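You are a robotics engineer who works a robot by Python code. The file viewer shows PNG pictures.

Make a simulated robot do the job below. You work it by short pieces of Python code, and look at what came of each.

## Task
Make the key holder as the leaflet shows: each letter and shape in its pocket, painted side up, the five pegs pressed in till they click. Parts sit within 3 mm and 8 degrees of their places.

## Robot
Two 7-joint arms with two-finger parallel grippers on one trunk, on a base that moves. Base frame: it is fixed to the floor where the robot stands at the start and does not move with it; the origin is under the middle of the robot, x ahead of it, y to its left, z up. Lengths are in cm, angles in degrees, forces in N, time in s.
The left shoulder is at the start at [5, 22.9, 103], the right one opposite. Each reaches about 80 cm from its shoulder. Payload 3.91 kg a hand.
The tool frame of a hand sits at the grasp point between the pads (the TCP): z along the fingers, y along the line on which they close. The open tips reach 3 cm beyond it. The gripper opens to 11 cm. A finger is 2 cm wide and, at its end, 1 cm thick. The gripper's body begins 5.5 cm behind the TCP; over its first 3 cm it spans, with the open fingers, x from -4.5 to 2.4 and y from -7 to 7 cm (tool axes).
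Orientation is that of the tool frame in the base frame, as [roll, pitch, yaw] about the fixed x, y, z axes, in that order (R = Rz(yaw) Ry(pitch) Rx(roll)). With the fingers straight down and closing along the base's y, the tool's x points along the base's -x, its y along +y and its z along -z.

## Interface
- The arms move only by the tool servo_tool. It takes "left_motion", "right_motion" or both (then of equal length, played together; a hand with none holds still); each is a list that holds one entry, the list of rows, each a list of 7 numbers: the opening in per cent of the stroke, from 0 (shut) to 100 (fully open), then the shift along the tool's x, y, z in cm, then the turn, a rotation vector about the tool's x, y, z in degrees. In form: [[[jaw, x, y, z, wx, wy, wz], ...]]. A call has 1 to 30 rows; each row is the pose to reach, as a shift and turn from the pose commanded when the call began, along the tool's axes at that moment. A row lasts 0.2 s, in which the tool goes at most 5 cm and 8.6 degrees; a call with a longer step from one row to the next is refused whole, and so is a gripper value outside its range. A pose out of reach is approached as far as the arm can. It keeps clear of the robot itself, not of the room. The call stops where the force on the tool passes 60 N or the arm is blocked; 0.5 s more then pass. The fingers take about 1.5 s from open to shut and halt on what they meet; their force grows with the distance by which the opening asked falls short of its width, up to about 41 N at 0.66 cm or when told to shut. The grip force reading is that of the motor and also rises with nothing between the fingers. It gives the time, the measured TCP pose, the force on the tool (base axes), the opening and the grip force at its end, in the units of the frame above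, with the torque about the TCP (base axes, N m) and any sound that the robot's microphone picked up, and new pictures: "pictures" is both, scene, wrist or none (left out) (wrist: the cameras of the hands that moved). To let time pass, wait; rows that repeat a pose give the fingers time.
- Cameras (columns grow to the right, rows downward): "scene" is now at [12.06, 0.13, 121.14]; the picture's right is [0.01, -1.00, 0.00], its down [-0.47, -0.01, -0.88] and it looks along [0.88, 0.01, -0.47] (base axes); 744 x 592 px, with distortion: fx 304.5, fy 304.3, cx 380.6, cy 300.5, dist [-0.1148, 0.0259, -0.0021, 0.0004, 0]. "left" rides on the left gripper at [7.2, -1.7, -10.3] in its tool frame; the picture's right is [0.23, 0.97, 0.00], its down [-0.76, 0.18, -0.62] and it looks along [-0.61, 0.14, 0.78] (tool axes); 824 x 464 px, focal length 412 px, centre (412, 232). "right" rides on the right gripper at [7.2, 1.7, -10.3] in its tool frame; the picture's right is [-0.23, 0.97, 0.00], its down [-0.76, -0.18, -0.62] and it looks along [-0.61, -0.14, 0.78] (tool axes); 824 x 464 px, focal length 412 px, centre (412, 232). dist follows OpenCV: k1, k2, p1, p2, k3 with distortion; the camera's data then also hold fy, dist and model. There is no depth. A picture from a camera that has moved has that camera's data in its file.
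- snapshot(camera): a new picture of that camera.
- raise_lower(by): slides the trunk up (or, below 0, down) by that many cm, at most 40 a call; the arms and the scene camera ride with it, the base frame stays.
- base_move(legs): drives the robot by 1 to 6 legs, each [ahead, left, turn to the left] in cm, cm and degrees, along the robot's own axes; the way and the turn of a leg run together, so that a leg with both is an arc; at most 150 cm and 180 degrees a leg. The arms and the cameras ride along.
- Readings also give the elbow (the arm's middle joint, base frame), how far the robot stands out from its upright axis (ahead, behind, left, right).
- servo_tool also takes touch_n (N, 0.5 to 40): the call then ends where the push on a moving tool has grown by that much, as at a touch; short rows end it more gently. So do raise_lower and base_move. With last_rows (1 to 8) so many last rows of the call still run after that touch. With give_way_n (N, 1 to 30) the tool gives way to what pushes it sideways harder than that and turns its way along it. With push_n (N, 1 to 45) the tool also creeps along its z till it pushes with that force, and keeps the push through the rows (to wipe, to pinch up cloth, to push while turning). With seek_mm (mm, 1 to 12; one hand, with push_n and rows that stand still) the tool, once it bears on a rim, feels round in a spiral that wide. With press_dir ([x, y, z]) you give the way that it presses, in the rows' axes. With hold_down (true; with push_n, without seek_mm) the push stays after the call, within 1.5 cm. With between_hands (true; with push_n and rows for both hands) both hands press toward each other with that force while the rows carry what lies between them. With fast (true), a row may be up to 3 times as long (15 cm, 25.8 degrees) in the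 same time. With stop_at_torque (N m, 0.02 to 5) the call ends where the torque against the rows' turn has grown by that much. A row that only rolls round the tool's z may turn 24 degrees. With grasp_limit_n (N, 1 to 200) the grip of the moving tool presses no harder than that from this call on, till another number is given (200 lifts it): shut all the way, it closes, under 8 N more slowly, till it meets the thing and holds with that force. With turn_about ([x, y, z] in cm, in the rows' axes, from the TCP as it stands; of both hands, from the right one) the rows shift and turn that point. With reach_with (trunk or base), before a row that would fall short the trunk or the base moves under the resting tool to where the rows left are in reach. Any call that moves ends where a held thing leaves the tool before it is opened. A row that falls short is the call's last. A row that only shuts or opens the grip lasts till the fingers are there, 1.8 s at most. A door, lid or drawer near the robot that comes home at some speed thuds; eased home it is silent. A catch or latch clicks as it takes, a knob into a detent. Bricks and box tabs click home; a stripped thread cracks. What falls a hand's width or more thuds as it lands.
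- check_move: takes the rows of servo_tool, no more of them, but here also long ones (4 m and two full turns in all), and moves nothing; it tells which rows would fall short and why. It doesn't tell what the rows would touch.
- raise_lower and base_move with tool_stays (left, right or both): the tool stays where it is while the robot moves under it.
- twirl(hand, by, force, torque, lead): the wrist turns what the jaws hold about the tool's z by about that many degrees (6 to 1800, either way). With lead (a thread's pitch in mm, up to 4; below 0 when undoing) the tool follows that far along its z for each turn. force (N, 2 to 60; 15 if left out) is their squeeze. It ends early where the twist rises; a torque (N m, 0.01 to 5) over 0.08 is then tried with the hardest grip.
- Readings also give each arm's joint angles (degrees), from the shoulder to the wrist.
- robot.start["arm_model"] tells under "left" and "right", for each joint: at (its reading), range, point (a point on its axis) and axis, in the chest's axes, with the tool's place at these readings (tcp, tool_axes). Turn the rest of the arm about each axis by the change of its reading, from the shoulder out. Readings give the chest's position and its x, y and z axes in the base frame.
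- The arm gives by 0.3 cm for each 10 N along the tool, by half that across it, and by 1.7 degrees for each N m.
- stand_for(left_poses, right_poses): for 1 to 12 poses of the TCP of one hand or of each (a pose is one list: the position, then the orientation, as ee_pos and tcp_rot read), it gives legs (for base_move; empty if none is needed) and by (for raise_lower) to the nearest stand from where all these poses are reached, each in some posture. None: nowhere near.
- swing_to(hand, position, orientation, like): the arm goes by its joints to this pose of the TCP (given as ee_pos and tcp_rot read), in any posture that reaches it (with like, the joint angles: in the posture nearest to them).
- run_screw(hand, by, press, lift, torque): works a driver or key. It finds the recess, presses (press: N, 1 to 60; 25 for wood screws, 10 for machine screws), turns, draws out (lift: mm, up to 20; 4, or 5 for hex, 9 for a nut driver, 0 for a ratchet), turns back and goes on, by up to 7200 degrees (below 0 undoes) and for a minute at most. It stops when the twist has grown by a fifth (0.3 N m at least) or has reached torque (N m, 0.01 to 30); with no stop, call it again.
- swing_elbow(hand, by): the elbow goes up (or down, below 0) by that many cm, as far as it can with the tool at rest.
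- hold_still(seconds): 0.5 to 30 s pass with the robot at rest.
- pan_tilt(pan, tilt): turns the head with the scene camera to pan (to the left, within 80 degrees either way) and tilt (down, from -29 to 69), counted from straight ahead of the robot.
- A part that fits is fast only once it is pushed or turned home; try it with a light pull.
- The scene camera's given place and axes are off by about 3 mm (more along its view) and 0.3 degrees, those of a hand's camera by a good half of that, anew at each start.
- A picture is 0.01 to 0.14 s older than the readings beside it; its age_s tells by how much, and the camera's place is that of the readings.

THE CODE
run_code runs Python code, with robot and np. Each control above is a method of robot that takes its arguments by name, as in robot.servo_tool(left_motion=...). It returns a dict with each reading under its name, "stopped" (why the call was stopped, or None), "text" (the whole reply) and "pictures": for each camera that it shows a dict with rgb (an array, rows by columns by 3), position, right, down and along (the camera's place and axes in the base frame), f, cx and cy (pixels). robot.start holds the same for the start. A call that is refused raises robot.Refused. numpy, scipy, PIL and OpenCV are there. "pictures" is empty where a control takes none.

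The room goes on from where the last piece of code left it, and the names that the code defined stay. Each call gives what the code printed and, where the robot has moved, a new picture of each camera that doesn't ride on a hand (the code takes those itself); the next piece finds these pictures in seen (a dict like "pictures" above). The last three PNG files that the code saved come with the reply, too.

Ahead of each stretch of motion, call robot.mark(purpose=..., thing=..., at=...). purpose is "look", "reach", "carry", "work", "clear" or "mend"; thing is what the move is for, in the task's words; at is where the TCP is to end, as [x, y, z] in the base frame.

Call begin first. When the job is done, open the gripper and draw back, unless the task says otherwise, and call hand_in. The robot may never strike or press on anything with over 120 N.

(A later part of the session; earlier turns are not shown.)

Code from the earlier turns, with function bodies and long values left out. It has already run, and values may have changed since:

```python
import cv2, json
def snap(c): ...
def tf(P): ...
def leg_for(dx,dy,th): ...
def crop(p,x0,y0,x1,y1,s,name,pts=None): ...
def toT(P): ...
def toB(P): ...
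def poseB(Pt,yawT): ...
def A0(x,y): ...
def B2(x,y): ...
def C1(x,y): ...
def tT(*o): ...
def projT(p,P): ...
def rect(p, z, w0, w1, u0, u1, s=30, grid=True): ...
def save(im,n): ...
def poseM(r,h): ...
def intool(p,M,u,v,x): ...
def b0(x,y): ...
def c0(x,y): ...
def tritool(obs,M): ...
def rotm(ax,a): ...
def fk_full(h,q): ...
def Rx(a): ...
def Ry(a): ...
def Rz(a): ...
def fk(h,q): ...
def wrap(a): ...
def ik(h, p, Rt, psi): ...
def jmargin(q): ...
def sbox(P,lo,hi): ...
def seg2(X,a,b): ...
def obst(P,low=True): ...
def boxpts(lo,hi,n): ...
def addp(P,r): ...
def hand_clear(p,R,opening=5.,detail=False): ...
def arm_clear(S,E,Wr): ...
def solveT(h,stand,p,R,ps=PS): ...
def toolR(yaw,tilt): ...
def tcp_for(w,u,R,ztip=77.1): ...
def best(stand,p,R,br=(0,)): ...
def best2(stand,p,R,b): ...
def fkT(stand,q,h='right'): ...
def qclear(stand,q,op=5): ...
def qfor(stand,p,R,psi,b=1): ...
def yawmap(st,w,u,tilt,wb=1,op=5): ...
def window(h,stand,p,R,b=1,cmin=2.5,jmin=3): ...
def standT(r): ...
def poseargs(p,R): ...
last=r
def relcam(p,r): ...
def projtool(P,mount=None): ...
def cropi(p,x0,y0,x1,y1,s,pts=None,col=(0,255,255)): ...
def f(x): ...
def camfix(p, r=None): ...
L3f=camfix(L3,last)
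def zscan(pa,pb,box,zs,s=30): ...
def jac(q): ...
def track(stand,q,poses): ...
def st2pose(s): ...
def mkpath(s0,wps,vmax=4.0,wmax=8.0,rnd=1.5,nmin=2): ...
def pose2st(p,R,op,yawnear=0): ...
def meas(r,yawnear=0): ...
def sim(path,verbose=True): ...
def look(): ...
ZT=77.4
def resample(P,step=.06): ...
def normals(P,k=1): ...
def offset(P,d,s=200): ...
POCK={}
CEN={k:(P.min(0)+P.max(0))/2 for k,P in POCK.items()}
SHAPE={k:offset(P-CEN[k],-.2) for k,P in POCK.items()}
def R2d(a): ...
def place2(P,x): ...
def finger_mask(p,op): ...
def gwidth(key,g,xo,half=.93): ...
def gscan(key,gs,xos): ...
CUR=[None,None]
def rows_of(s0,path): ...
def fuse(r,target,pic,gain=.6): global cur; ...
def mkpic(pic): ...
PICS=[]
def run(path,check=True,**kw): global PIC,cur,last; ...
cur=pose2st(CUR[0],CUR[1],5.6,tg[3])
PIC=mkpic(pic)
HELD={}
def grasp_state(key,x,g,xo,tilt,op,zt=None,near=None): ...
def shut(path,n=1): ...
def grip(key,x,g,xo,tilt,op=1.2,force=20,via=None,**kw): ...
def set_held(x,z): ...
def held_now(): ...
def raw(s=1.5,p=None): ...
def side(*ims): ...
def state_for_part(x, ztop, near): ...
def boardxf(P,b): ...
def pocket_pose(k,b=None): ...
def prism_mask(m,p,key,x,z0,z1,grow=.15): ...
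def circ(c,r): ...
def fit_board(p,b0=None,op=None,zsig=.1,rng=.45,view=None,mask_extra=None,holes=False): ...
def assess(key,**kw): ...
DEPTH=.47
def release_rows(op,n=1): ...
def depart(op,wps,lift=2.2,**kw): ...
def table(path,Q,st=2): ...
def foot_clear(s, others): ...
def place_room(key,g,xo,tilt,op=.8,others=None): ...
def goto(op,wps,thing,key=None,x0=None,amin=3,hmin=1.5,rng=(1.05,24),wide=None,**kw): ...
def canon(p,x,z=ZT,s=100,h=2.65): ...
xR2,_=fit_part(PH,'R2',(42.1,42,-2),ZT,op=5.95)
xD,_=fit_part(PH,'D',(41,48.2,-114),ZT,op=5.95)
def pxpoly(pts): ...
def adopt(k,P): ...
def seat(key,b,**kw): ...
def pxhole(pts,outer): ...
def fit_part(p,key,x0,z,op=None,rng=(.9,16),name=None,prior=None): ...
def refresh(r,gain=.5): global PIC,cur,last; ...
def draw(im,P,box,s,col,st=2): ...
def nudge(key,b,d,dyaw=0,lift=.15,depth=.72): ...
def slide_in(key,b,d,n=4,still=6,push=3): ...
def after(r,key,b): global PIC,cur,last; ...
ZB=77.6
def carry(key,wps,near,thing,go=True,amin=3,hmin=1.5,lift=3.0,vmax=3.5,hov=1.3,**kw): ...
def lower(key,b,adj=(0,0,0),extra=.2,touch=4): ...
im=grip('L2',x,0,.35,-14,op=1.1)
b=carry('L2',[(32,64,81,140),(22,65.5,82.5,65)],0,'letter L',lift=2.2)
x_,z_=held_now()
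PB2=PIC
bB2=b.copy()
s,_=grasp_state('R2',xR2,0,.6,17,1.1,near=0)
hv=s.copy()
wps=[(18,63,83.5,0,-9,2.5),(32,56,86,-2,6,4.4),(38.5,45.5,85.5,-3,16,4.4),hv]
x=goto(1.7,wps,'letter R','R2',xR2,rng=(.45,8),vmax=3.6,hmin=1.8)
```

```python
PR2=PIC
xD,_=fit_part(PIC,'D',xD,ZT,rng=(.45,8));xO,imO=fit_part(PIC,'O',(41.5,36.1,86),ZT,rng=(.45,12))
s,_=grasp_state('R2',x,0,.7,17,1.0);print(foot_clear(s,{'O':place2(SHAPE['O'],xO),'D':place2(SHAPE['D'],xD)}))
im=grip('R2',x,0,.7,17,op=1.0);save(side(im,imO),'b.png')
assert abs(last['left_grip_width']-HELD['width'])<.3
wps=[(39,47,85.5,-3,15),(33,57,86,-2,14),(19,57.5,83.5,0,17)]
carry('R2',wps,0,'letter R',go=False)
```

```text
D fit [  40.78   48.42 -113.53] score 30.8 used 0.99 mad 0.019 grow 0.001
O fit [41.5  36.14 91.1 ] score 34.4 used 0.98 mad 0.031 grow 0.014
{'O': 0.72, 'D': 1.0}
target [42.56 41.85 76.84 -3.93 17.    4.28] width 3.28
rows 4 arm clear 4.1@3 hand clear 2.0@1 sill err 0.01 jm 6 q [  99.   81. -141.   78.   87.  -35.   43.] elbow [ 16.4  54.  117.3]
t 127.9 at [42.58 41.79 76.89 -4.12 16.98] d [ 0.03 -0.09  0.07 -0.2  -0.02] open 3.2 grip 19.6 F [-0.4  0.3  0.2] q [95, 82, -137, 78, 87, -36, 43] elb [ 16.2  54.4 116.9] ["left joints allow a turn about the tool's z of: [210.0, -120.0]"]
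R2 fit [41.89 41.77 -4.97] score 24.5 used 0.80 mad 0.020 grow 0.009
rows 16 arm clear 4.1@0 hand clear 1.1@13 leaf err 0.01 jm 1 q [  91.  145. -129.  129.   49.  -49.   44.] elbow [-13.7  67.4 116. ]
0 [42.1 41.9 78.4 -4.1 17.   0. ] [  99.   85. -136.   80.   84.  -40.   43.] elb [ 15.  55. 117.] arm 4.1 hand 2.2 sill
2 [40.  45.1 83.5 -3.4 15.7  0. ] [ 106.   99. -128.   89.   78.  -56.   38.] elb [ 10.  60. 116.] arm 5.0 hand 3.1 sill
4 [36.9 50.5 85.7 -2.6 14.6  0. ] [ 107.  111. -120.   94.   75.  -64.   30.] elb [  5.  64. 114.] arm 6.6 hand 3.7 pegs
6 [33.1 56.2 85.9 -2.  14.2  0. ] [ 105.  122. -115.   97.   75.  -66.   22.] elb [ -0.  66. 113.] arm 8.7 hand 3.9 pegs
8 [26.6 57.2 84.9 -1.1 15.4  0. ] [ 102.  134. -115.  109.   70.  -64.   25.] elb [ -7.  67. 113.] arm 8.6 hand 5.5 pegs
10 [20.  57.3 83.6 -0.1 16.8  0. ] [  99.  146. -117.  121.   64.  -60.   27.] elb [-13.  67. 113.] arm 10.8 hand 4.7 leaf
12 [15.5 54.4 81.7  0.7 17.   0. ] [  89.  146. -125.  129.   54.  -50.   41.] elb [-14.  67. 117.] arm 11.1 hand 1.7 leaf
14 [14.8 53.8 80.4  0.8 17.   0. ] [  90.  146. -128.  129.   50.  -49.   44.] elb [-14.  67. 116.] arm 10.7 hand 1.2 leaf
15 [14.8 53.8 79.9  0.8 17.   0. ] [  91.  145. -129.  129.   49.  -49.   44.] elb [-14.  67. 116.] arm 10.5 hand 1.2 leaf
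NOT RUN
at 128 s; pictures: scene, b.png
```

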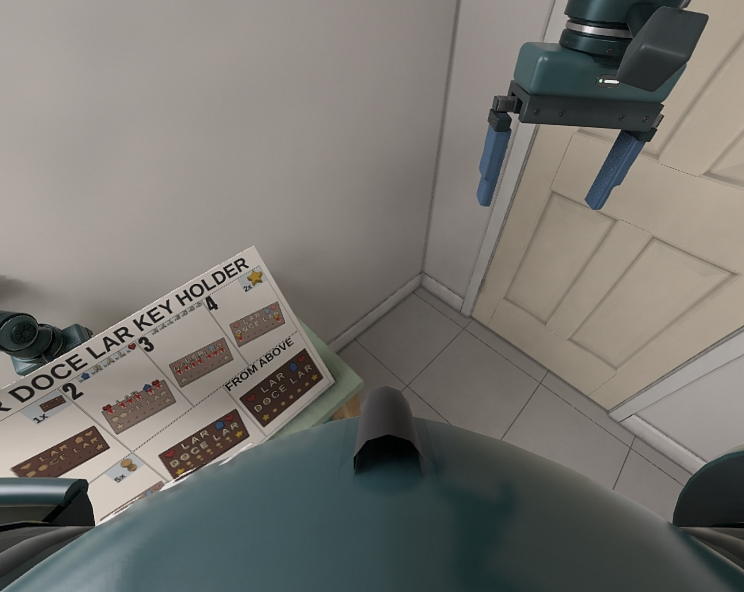

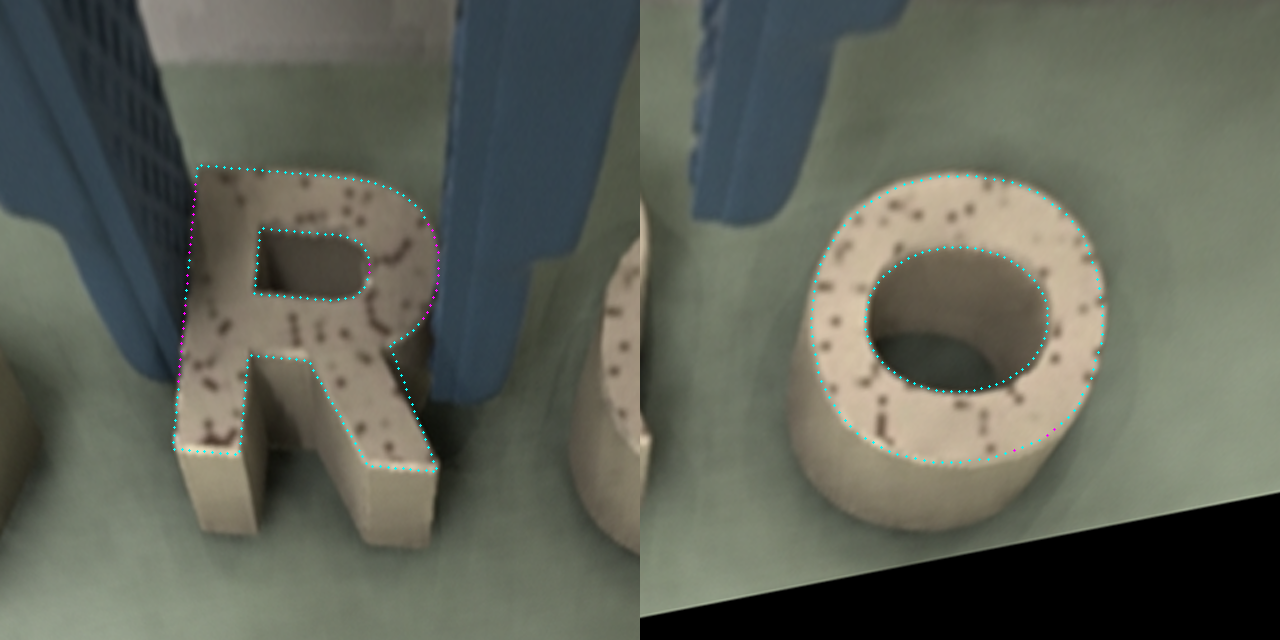

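```python
print(last['chest position'])
b=carry('R2',[(39,47,85.5,-3,15),(33,57,86,-2,14),(18,57.5,83.3,0,17)],0,'letter R',hmin=1.0,vmax=3.0)
```

```text
[33.89, 64.99, 117.79]
rows 18 arm clear 4.1@0 hand clear 1.1@15 leaf err 0.02 jm 1 q [  91.  145. -129.  129.   49.  -49.   44.] elbow [-13.7  67.4 116. ]
t 132.0 at [14.81 53.76 79.8   0.8  17.1 ] d [-0.02 -0.09 -0.14 -0.05  0.12] open 3.2 grip 20.2 F [-0.6 -0.4  0. ] q [74, 134, -129, 128, 41, -35, 64] elb [ -7.1  67.4 122.4] ["left joints allow a turn about the tool's z of: [360.0, -130.0]"]
R2 fit [14.18 53.67  0.02] score 25.6 used 0.86 mad 0.015 grow -0.015
moved in hand [ 0.05 -0.    0.07]
board [ 0.084  0.143  0.062 77.697] grow -0.017 n 288 of 329 mad 0.020
to go [0.11 0.08 0.04] bottom above board 1.12
at 132 s; pictures: scene, a.png
```

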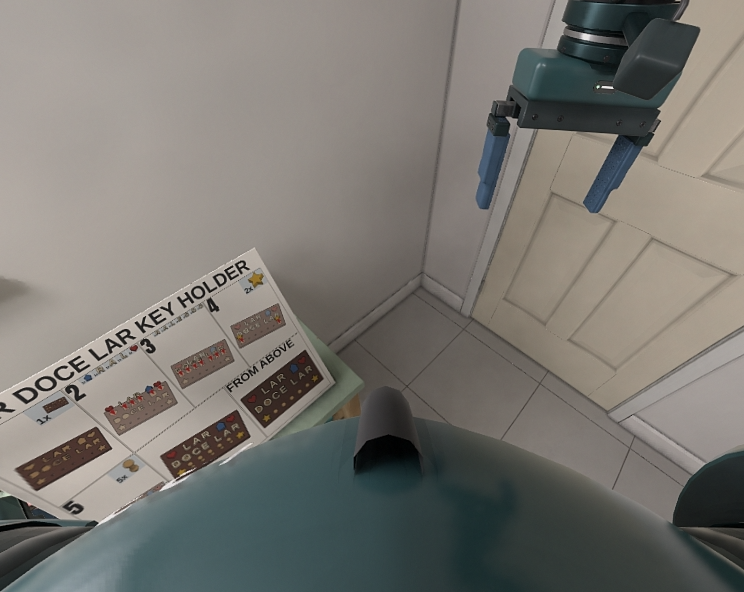

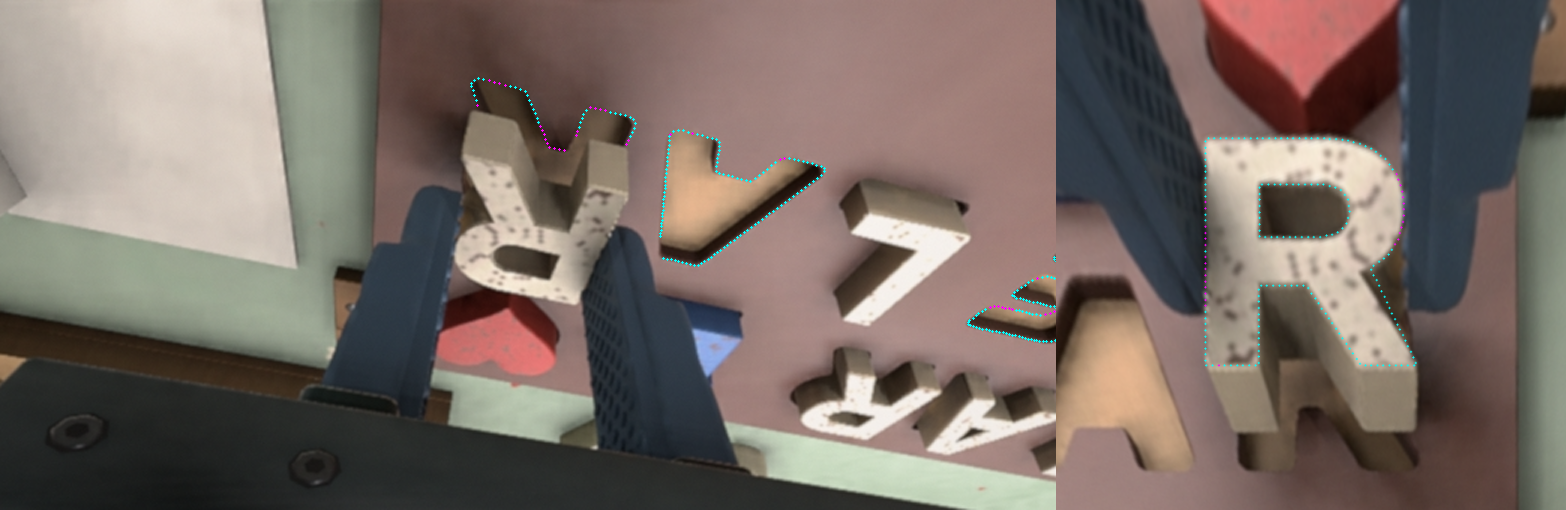

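```python
seat('R2',b)
```

```text
STOPPED: stopped in row 6 (left hand): the force on the tool changed by as much as was asked; the commanded pose now lies on the row's line, as far along as the tool got
t 133.7 at [14.78 53.9  78.68  0.75 17.06] d [-0.14  0.06  0.66 -0.09 -0.04] open 3.2 grip 20.2 F [-0.5  0.5 -1.4] q [76, 133, -131, 127, 40, -35, 65] elb [ -7.   67.7 121.4] ["left joints allow a turn about the tool's z of: [360.0, -130.0]", "stopped in row 6 (left hand): the force on the tool changed by as much as was asked; the commanded pose now lies on the row's line, as far along as the tool got"]
bottom below the board top: 0.01 xy off [-0.14  0.06 -0.09]
R2 fit [14.15 53.81  0.06] score 25.6 used 0.89 mad 0.015 grow -0.017
moved in hand [-0.   -0.    0.09]
board [ 0.016  0.096  0.062 77.589] grow -0.016 n 228 of 252 mad 0.020
to go [ 0.08 -0.1   0.  ] bottom above board 0.10
at 134 s; pictures: scene, a.png
```

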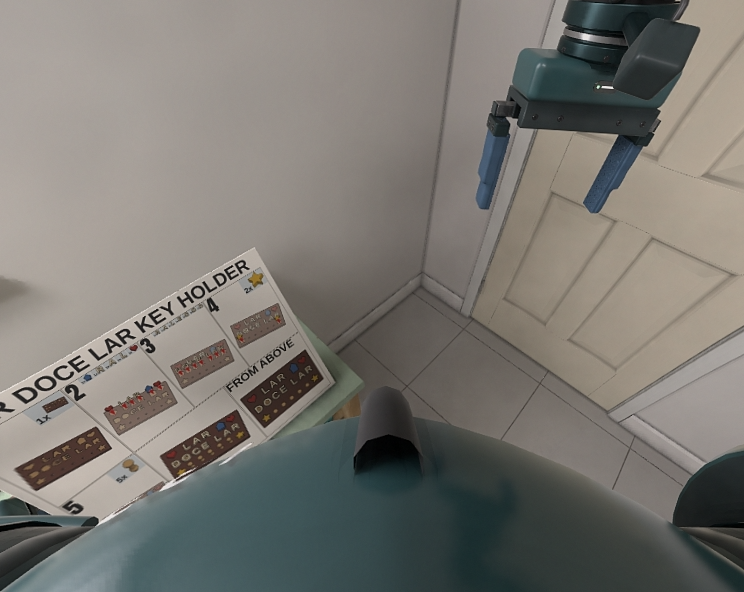

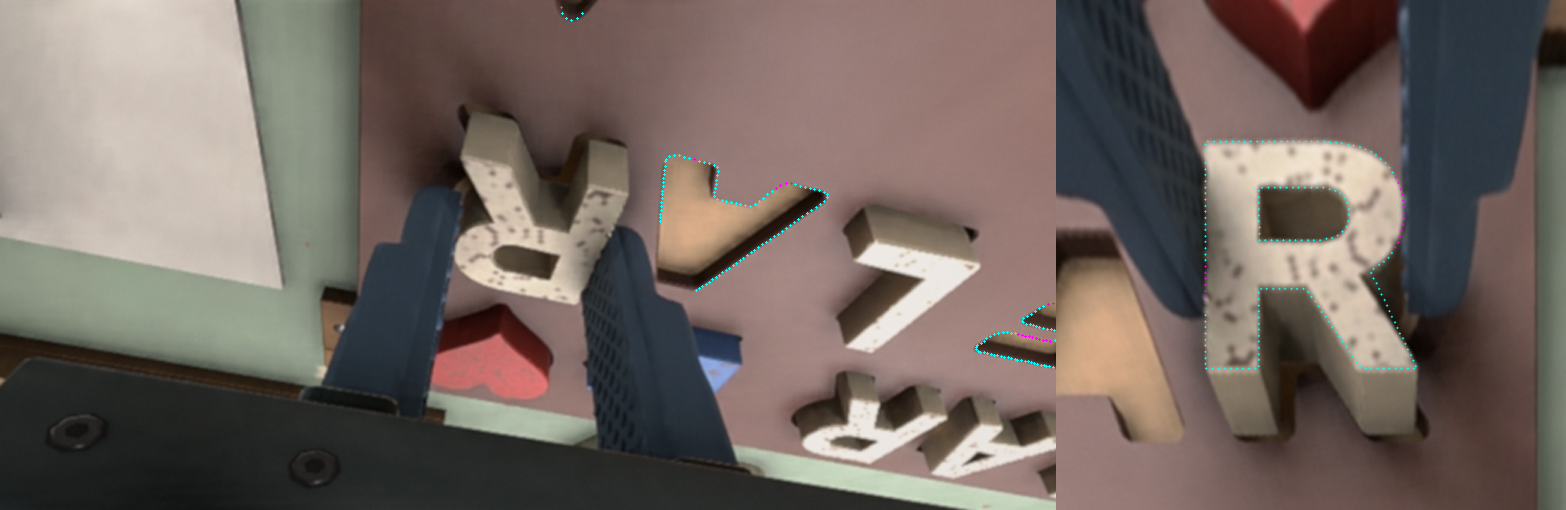

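```python
robot.mark(purpose='work',thing='letter R',at=[float(x) for x in toB(CUR[0]+[.04,-.1,-.5])])
bb=slide_in('R2',np.array([0.016,0.096,0.062,77.589]),(.04,-.10),n=3,still=6)
```

```text
[] None [14.93 53.76 78.02  0.76 17.19  0.  ] [-0.4  0.6  3.1] 3.2
R2 fit [14.29 53.67 -0.11] score 25.8 used 0.89 mad 0.012 grow -0.018
moved in hand [ 0.    0.   -0.18]
board [ 0.121  0.07   0.002 77.517] grow -0.023 n 215 of 227 mad 0.020
to go [0.02 0.01 0.11] bottom above board -0.49
at 136 s; pictures: scene, a.png
```

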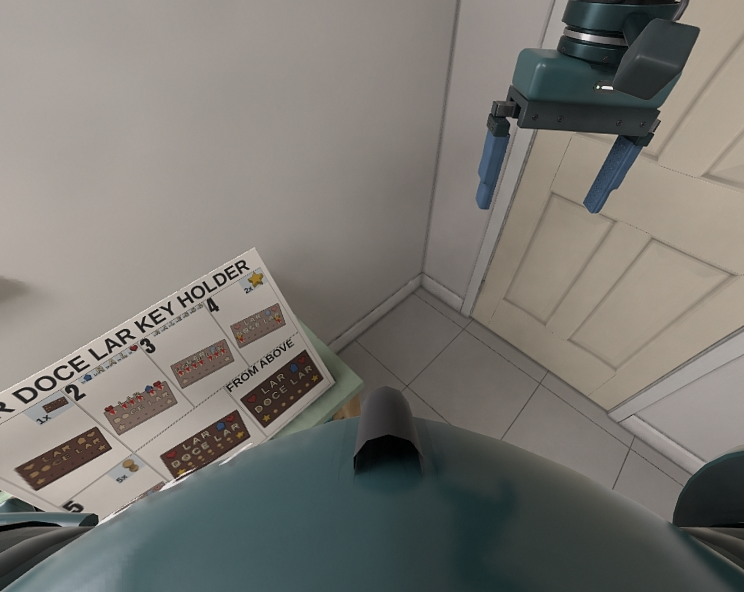

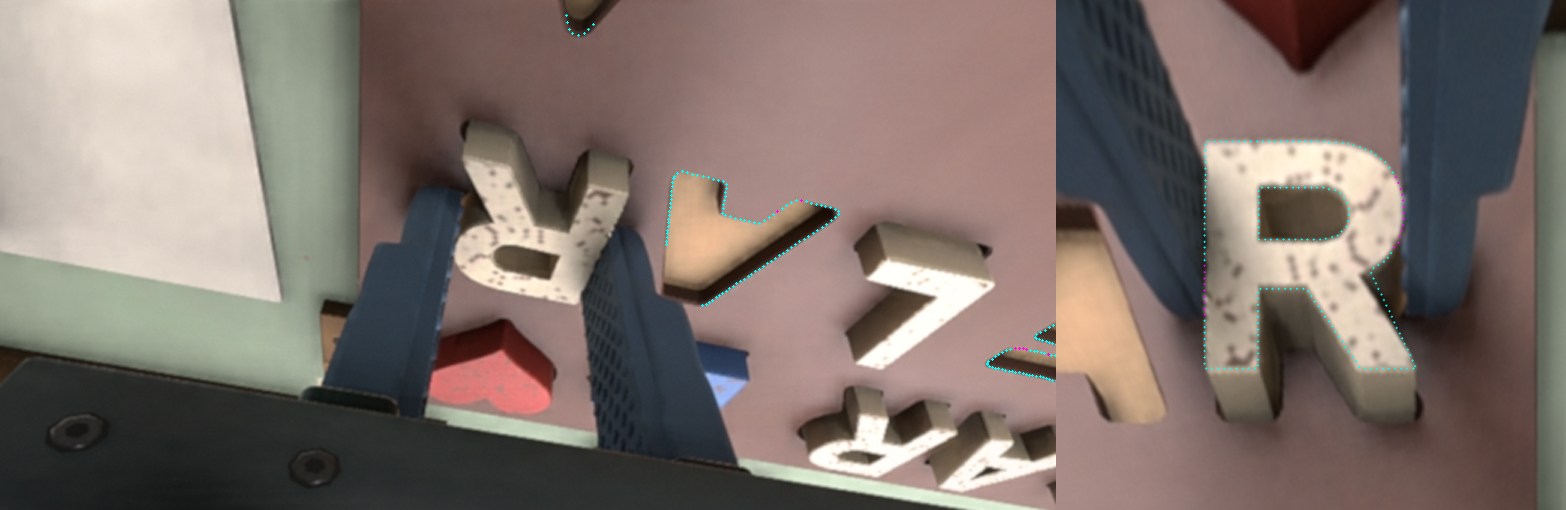

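```python
CUR[0]=CUR[0]+[0,0,-.12]
HOLES=[np.array(c) for c in ((7.19,78.61),(7.19,73.62),(7.2,68.62),(7.21,63.63),(7.21,58.64))]
def circ(c,r): t=np.linspace(0,2*np.pi,50,endpoint=False);return np.c_[c[0]+(r+.02)*np.cos(t),c[1]+(r+.02)*np.sin(t)]
def assess(key,**kw):
    x,z=held_now();x2,im=fit_part(PIC,HELD['key'],x,z,rng=(.3,8),name=None);print('moved in hand',(x2-x).round(2));set_held(x2,z)
    b,ov=fit_board(PIC,holes=True,**kw);t=pocket_pose(key,b);print('to go',np.r_[t[:2]-x2[:2],wrap(t[2]-x2[2])].round(2),'bottom above board %.2f'%(z-1.5-b[3]))
    save(side(ov,cv2.resize(im,(510,510),interpolation=cv2.INTER_AREA)),'a.png');return b
gscan('D',range(84,97,2),[.5,.8])
s,_=grasp_state('D',xD,90,.7,17,1.1,near=0);print(s)
hv=s.copy();hv[2]=80.4;hv[:2]-=R2d(s[3])@[1.2,0]
wps=[(15.5,56.5,82.5,0,16,4.3),(30,58.5,85.5,-12,14,4.9),(37.5,51.5,85,-21,17,4.9),hv]
x=goto(4.1,wps,'letter D','D',xD,rng=(.45,8),vmax=3.3,hmin=1.0)
```

```text
xo 0.5 84:3.78 86:3.76 88:3.75 90:3.75 92:3.80 94:3.85 96:3.90
xo 0.8 84:3.78 86:3.76 88:3.75 90:3.75 92:3.80 94:3.85 96:3.90
[ 41.423  48.141  76.842 -23.529  17.      4.85 ]
rows 14 arm clear 6.9@13 hand clear 1.1@0 leaf err 0.02 jm 12 q [ 56.  97. -94.  81. 101. -37.   2.] elbow [ 11.5  59.7 118.9]
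t 138.8 at [ 40.27  48.7   80.53 -23.13  16.98] d [-0.09  0.14  0.21  0.4  -0.02] open 4.8 grip 0.1 F [-0.4  0.4 -0.3] q [55, 97, -93, 81, 102, -36, 2] elb [ 11.4  59.6 119.1] ["left joints allow a turn about the tool's z of: [170.0, -170.0]"]
D fit [  40.81   48.24 -113.53] score 34.7 used 1.00 mad 0.019 grow 0.011
at 139 s; pictures: scene, a.png
```

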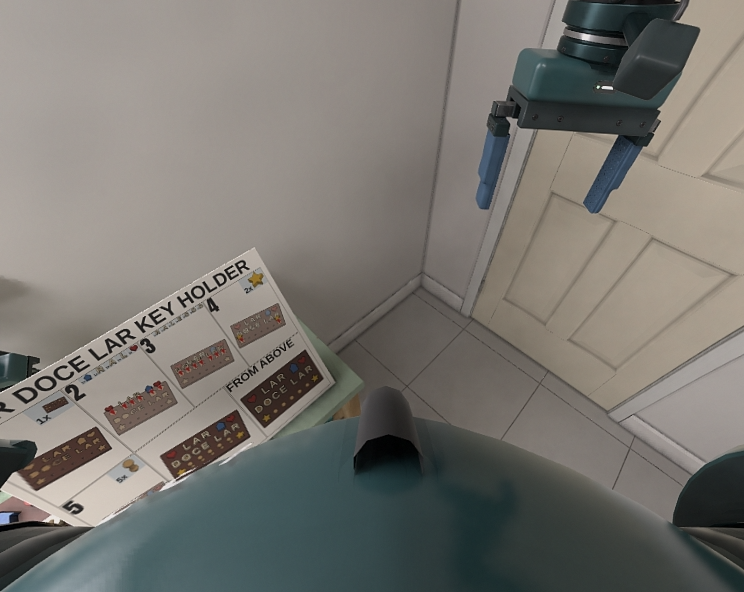

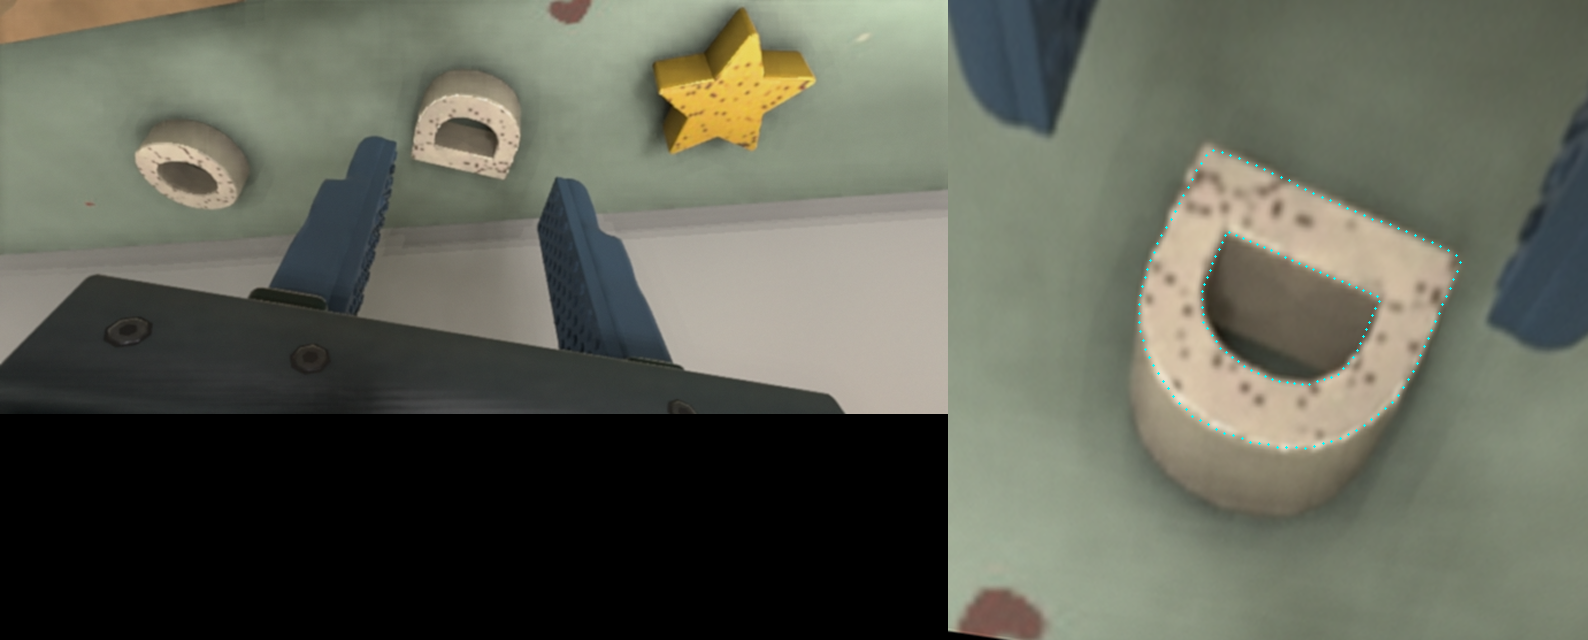

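```python
xS2,_=fit_part(PIC,'SR',(40.6,56.9,177),ZT,rng=(.6,12))
place_room('D',90,.6,15)
im=grip('D',x,90,.6,15,op=1.1);save(im,'b.png')
assert abs(last['left_grip_width']-HELD['width'])<.3
b=carry('D',[(37.5,53,85,-12),(31,64,85,20),(21,77,83.3,62)],90,'letter D')
```

```text
SR fit [ 40.66  56.87 176.57] score 22.6 used 1.00 mad 0.023 grow 0.018
at pocket D [14.1 84.4 78.  90.  15.   4.6] fingers {} hand 23.6 leaf
target [ 41.36  48.    76.81 -23.53  15.     4.85] width 3.75
rows 5 arm clear 5.6@4 hand clear 1.9@2 sill err 0.01 jm 51 q [ 53.  90. -95.  73. 105. -36.  -1.] elbow [ 13.7  57.5 116.7]
t 141.2 at [ 41.35  47.99  76.79 -23.59  15.1 ] d [-0.02 -0.03 -0.03 -0.06  0.1 ] open 3.73 grip 19.9 F [-0.4  0.3  0.1] q [52, 90, -94, 72, 105, -35, -2] elb [ 13.9  57.4 116.7] ["left joints allow a turn about the tool's z of: [170.0, -170.0]"]
D fit [  40.83   48.23 -113.38] score 26.3 used 0.79 mad 0.017 grow 0.013
rows 20 arm clear 6.2@0 hand clear 2.2@0 sill err 0.02 jm 13 q [  62.  122. -134.   75.  120.  -29.   72.] elbow [ -0.2  65.8 124.2]
t 145.6 at [14.23 84.48 79.76 89.82 15.15] d [ 0.24  0.15 -0.05  0.03  0.05] open 3.72 grip 20.1 F [-0.2 -0.2  0.5] q [64, 122, -134, 73, 118, -31, 73] elb [ -0.6  65.9 123.7] ["left joints allow a turn about the tool's z of: [250.0, -120.0]"]
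D fit [14.22 83.95  0.1 ] score 22.3 used 0.81 mad 0.016 grow -0.016
moved in hand [0.01 0.05 0.07]
board [-0.239  0.212  0.06  77.593] grow -0.017 n 215 of 242 mad 0.030
to go [-0.36 -0.04 -0.04] bottom above board 1.28
at 146 s; pictures: scene, b.png, a.png
```

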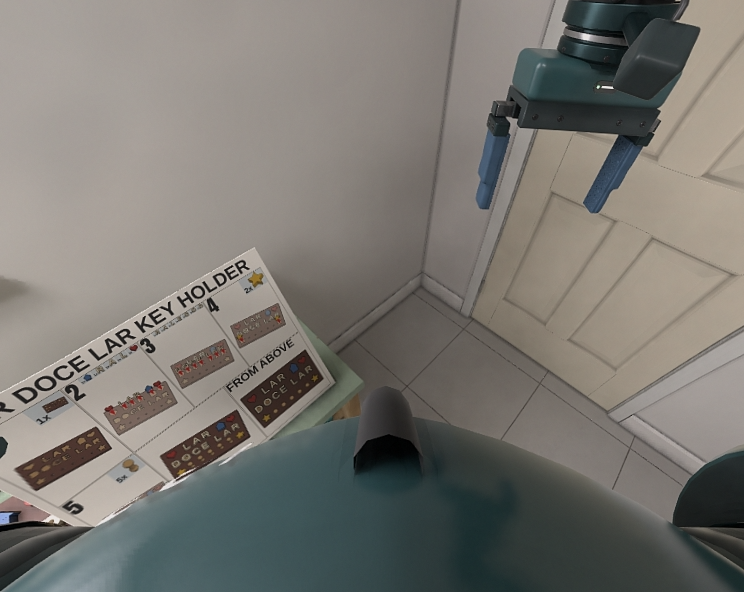

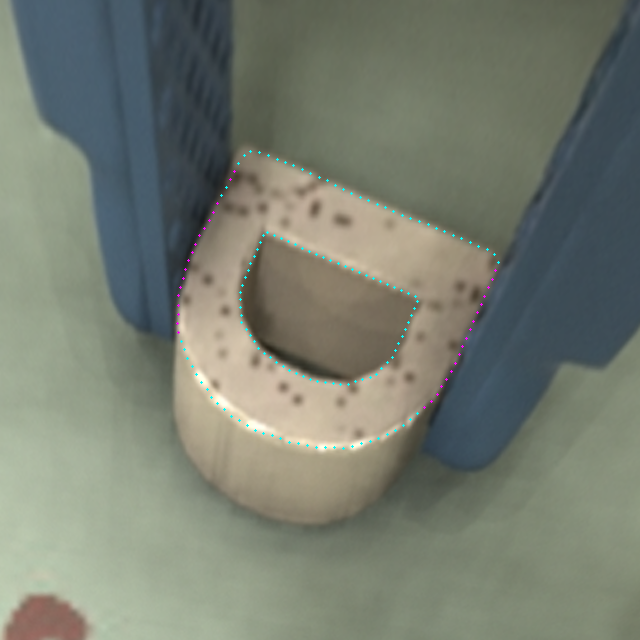

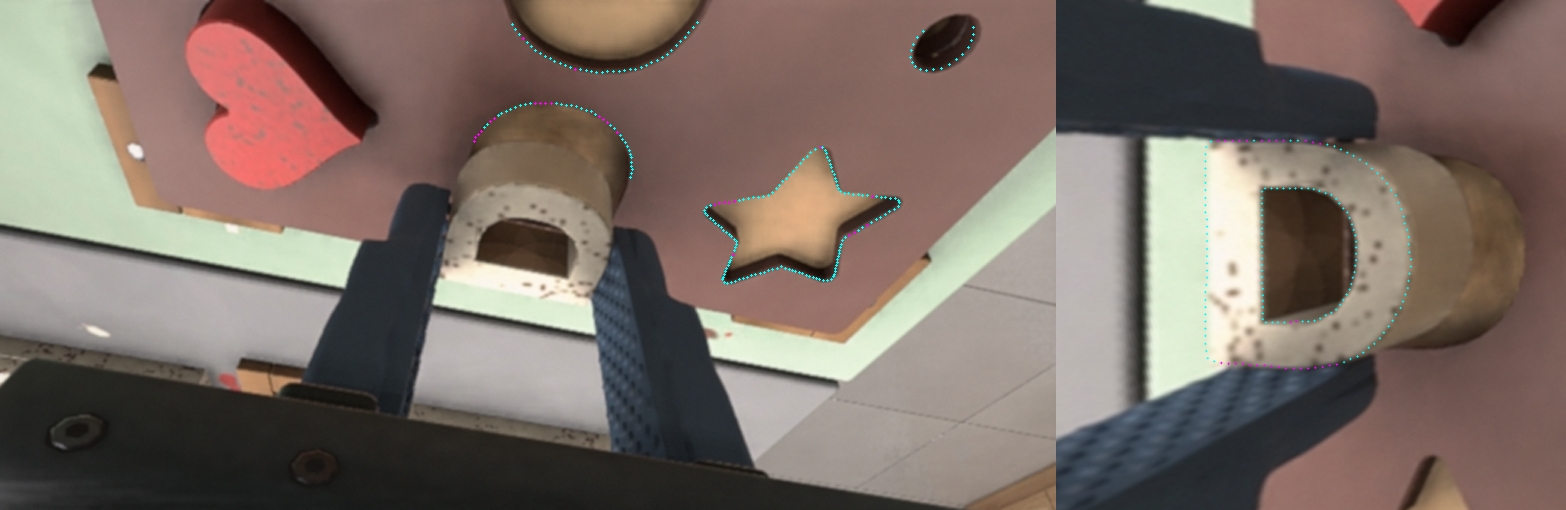

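```python
def seat(key,b,**kw):
    global BB
    r=lower(key,b,**kw);BB=assess(key,b0=b,zsig=.15)
    if not r['stopped']:
        fz=max(0,r['left_ft_force'][2]);CUR[0]=CUR[0]-[0,0,min(.25,.1+.03*fz)]
seat('D',b,adj=(.04,0,0))
```

```text
t 147.4 at [13.92 84.39 78.   89.71 15.15] d [ 0.02 -0.08  0.31 -0.07  0.  ] open 3.72 grip 19.6 F [0.5 0.2 3.2] q [67, 121, -139, 72, 118, -29, 73] elb [ -0.2  66.1 122.4] ["left joints allow a turn about the tool's z of: [250.0, -120.0]"]
bottom below the board top: 0.48 xy off [ 0.01 -0.05 -0.07]
D fit [13.91 83.86 -0.  ] score 26.5 used 0.83 mad 0.019 grow -0.021
moved in hand [0. 0. 0.]
board [-0.161  0.133 -0.147 77.583] grow -0.021 n 207 of 215 mad 0.031
to go [ 0.08 -0.04 -0.15] bottom above board -0.47
at 147 s; pictures: scene, a.png
```

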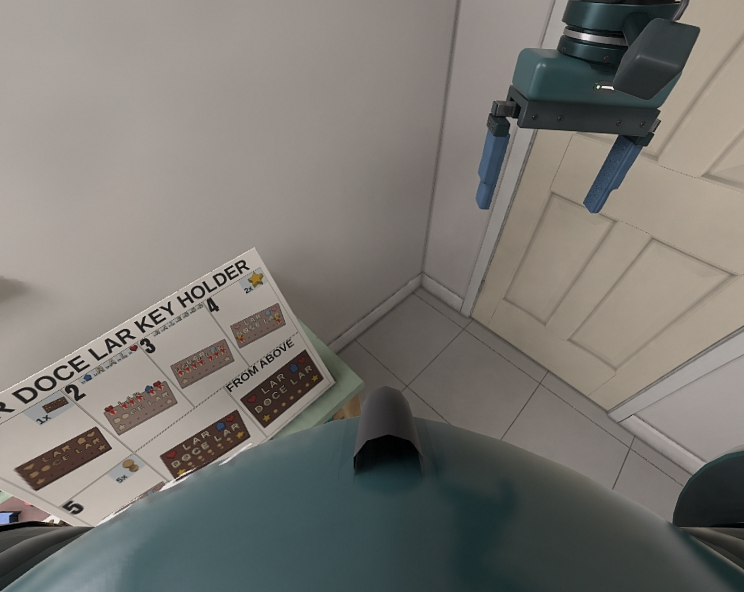

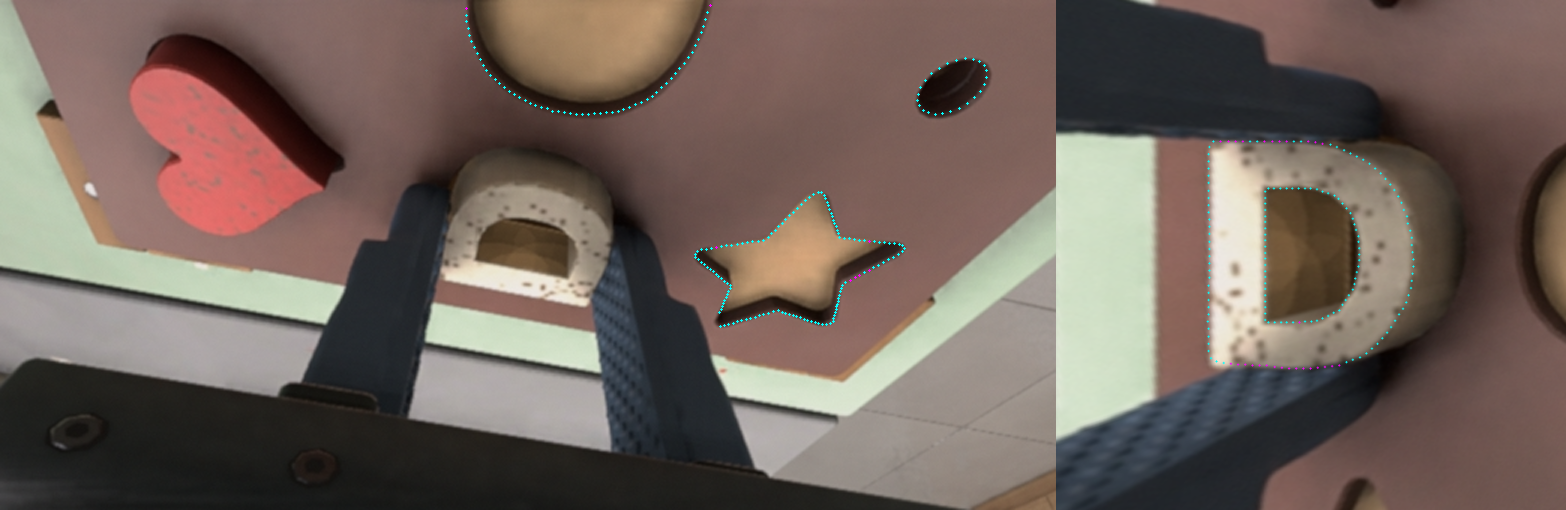

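```python
xE,imE=fit_part(L3f,'E',(30.2,61.3,153),ZT,op=11);xC,imC=fit_part(L3f,'C',(30.6,67.9,90),ZT,op=11)
s,_=grasp_state('E',xE,-90,0,0,1.2,near=60);print(s)
hv=s.copy();hv[2]=80.4
x=goto(4.6,[(17,80,82.8,85,11,4.9),(28.5,63.5,82.5,66,1,4.9),hv],'letter E','E',xE,rng=(.45,8))
```

```text
E fit [ 30.39  61.28 154.92] score 31.0 used 0.96 mad 0.016 grow 0.046
C fit [30.8  67.84 90.96] score 35.3 used 0.95 mad 0.018 grow 0.031
[30.387 61.275 76.55  64.918  0.     4.95 ]
rows 12 arm clear 11.9@11 hand clear 6.5@0 table err 0.02 jm 8 q [  54.  107. -102.   80.  113.  -48.   73.] elbow [  7.6  62.4 122. ]
t 150.3 at [30.45 61.33 80.43 64.95  0.09] d [0.1  0.09 0.04 0.04 0.09] open 4.9 grip 0.0 F [-0.8 -0.7  0.2] q [53, 107, -101, 80, 114, -47, 72] elb [  7.8  62.5 122.3] ["left joints allow a turn about the tool's z of: [240.0, -100.0]"]
E fit [ 30.32  61.36 155.64] score 24.7 used 0.97 mad 0.021 grow 0.018
at 150 s; pictures: scene, a.png
```

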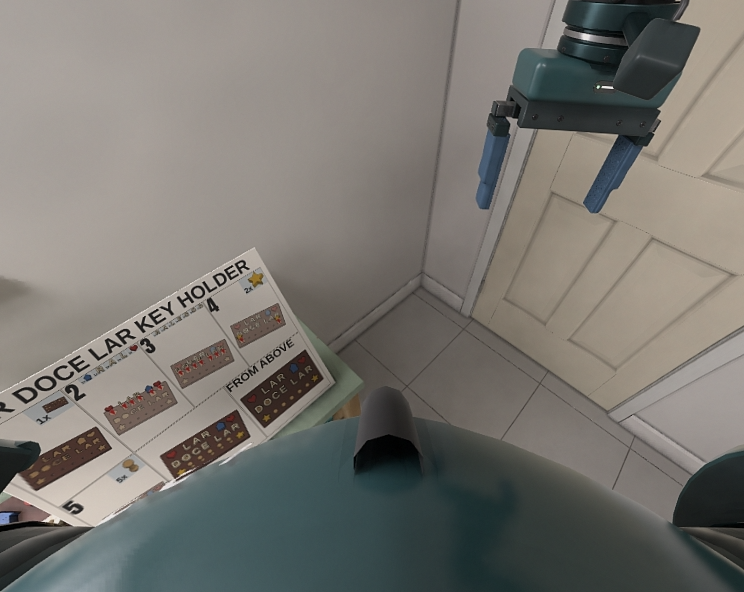

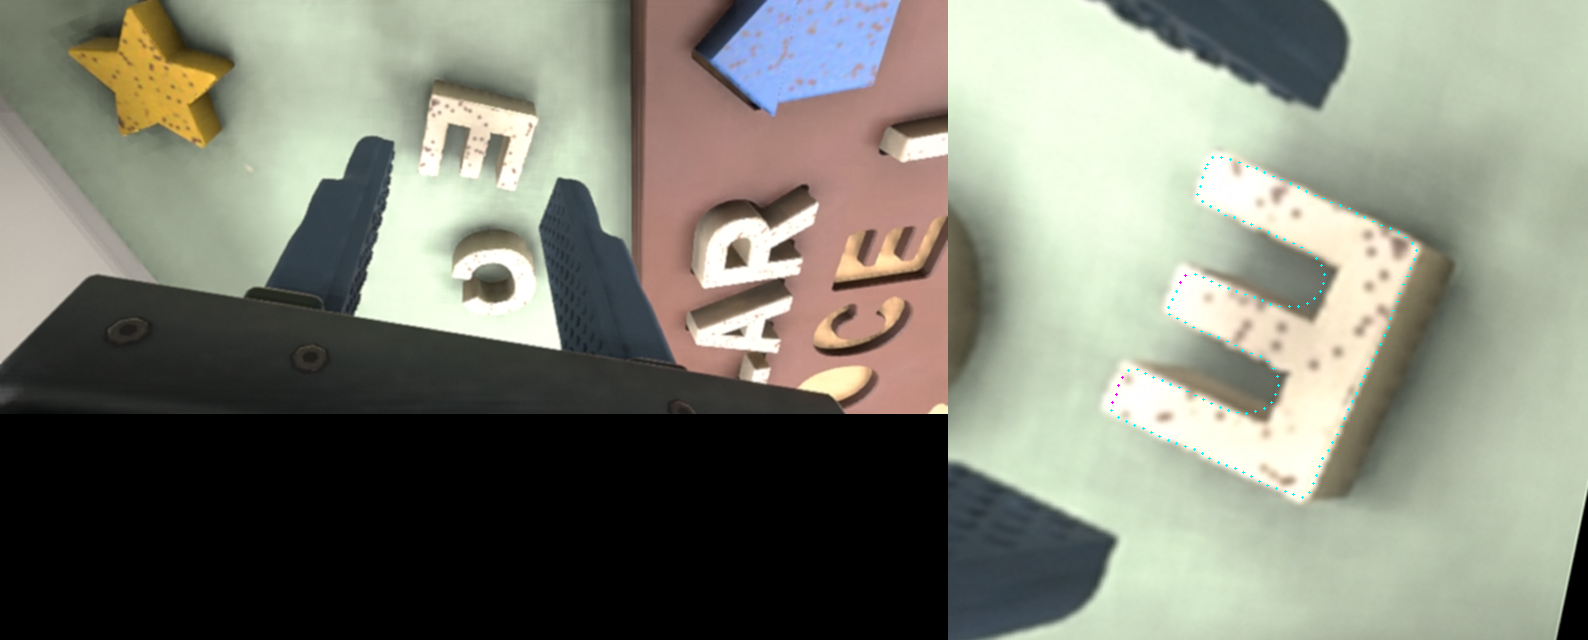

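```python
PE=PIC;xE=x
pR=[p for p,r in PICS if abs(p['tcp'][1]-67.92)<.1 and p['tcp'][2]>82.5][0];bR=np.array([-0.09,0.073,-0.112,77.56])
pA=[p for p,r in PICS if abs(p['tcp'][1]-71.83)<.15 and p['tcp'][2]>82.5][0];bA=np.array([0.066,0.194,0.,77.609])
xC2,_=fit_part(pR,'C',xC,ZT,op=3.67,rng=(.6,8))
ims=[canon(PE,xE),canon(PB2,pocket_pose('E',bB2),bB2[3]),canon(pR,pocket_pose('E',bR),bR[3]),canon(pR,xC2),canon(PB2,pocket_pose('C',bB2),bB2[3]),canon(pA,pocket_pose('C',bA),bA[3])]
save(np.vstack([np.hstack(ims[:3]),np.hstack(ims[3:])]),'a.png')
```

```text
C fit [30.66 67.87 91.1 ] score 34.0 used 0.97 mad 0.020 grow 0.030
at 150 s; pictures: a.png
```

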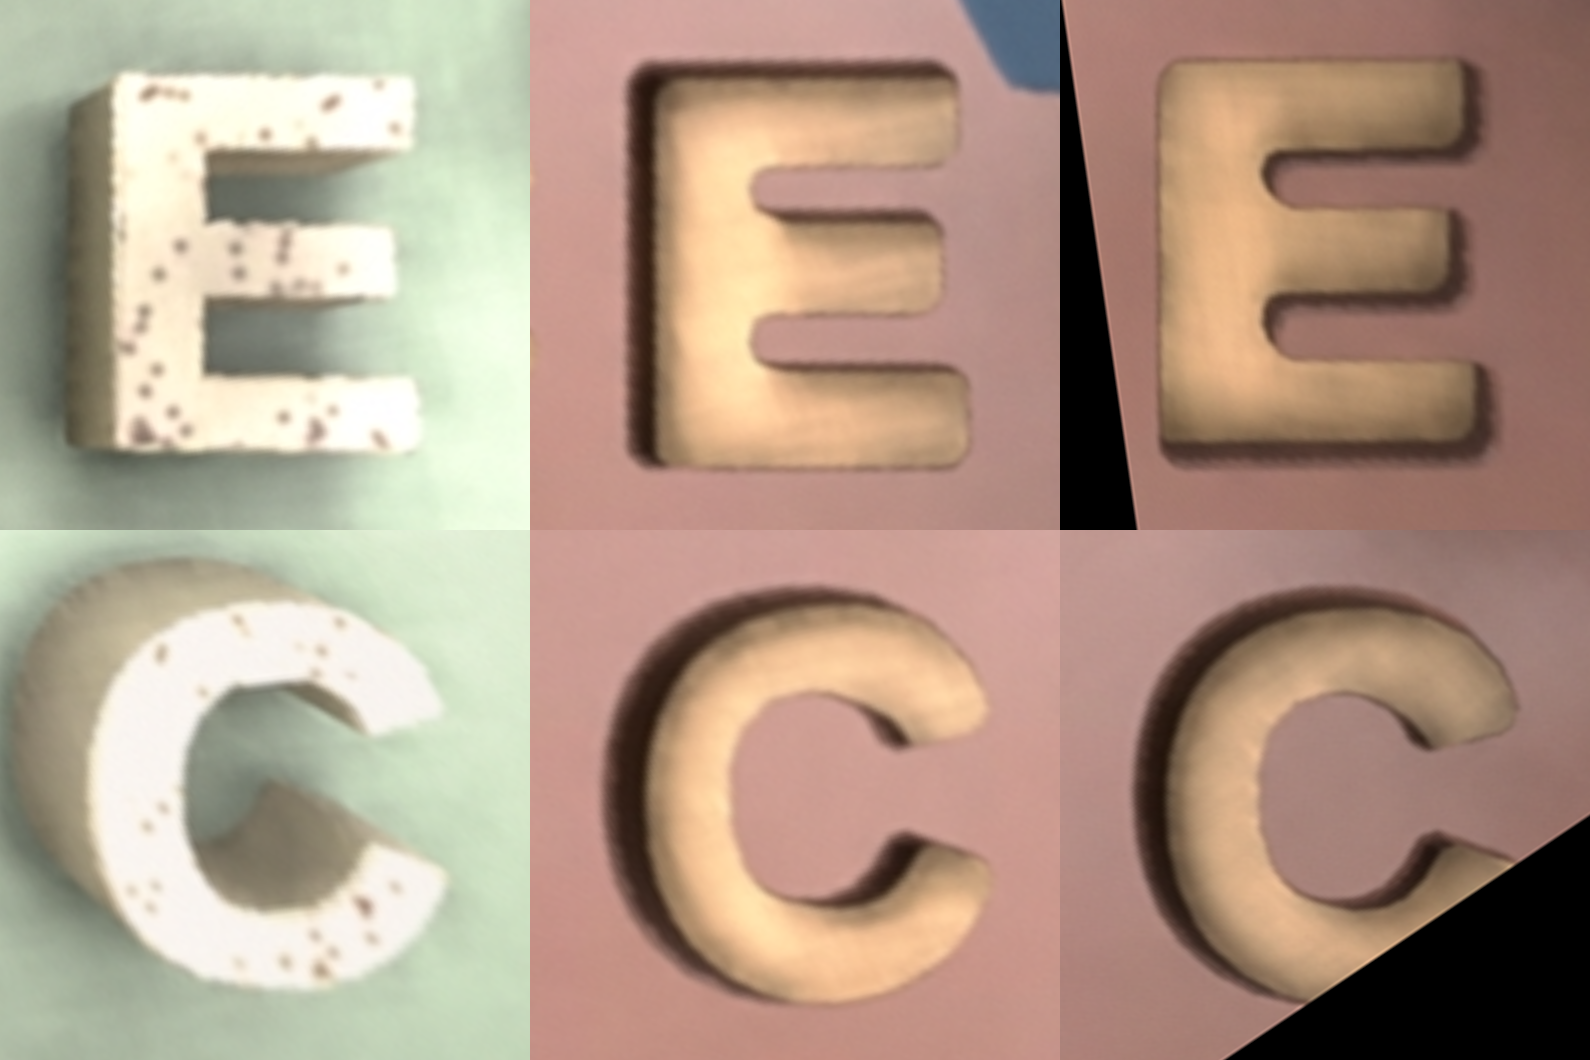

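```python
SHAPE['E']=pxpoly([(115,74),(413,74),(413,148),(202,148),(202,226),(394,226),(394,297),(202,297),(202,378),(420,378),(420,449),(115,449)])
CEN['E']=CEN['E']+[.012,-.035];POCK['E']=offset(SHAPE['E'],.19)+CEN['E']
xE,im0=fit_part(PIC,'E',xE,ZT,rng=(.3,4))
place_room('E',-90,-.2,0)
im=grip('E',xE,-90,-.2,0,op=1.1);save(side(im0,im),'b.png')
assert abs(last['left_grip_width']-HELD['width'])<.3
b=carry('E',[(28,63.5,82,40),(20,67.5,82.8,-35)],-90,'letter E')
```

```text
E fit [ 30.3   61.39 155.68] score 29.3 used 1.00 mad 0.014 grow 0.004
at pocket E [ 14.1  69.7  77.8 -90.    0.    4.6] fingers {'A1': 1.05, 'R1': 1.05} hand 17.8 leaf
target [30.22 61.21 76.55 65.68  0.    4.85] width 3.75
rows 4 arm clear 10.7@3 hand clear 5.9@3 table err 0.01 jm 40 q [  53.  102. -107.   76.  118.  -42.   71.] elbow [  9.5  61.3 120.3]
t 152.4 at [30.18 61.18 76.52 65.58  0.02] d [-0.06 -0.06 -0.05 -0.1   0.02] open 3.67 grip 18.5 F [ 1.  -0.2  0.4] q [52, 102, -107, 76, 118, -41, 71] elb [  9.6  61.1 120.4] ["left joints allow a turn about the tool's z of: [240.0, -100.0]"]
E fit [ 30.26  61.39 156.44] score 24.3 used 0.76 mad 0.019 grow 0.001
rows 24 arm clear 11.1@0 hand clear 6.7@0 pegs err 0.02 jm 12 q [  74.  134. -124.   96.  100.  -44.  -92.] elbow [ -7.1  67.4 122.7]
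t 157.6 at [ 14.17  69.86  79.57 -90.71  -0.03] d [ 0.1   0.13  0.08  0.15 -0.05] open 3.67 grip 18.2 F [-0.5 -0.4 -0.6] q [74, 134, -124, 96, 100, -45, -92] elb [ -7.3  67.6 122.6] ["left joints allow a turn about the tool's z of: [80.0, -300.0]"]
E fit [14.2  69.65 -0.57] score 22.7 used 0.74 mad 0.018 grow 0.022
moved in hand [ 0.01  0.03 -0.72]
board [-0.07  -0.032  0.034 77.618] grow -0.008 n 173 of 181 mad 0.019
to go [-0.09 -0.26  0.6 ] bottom above board 1.33
at 158 s; pictures: scene, b.png, a.png
```

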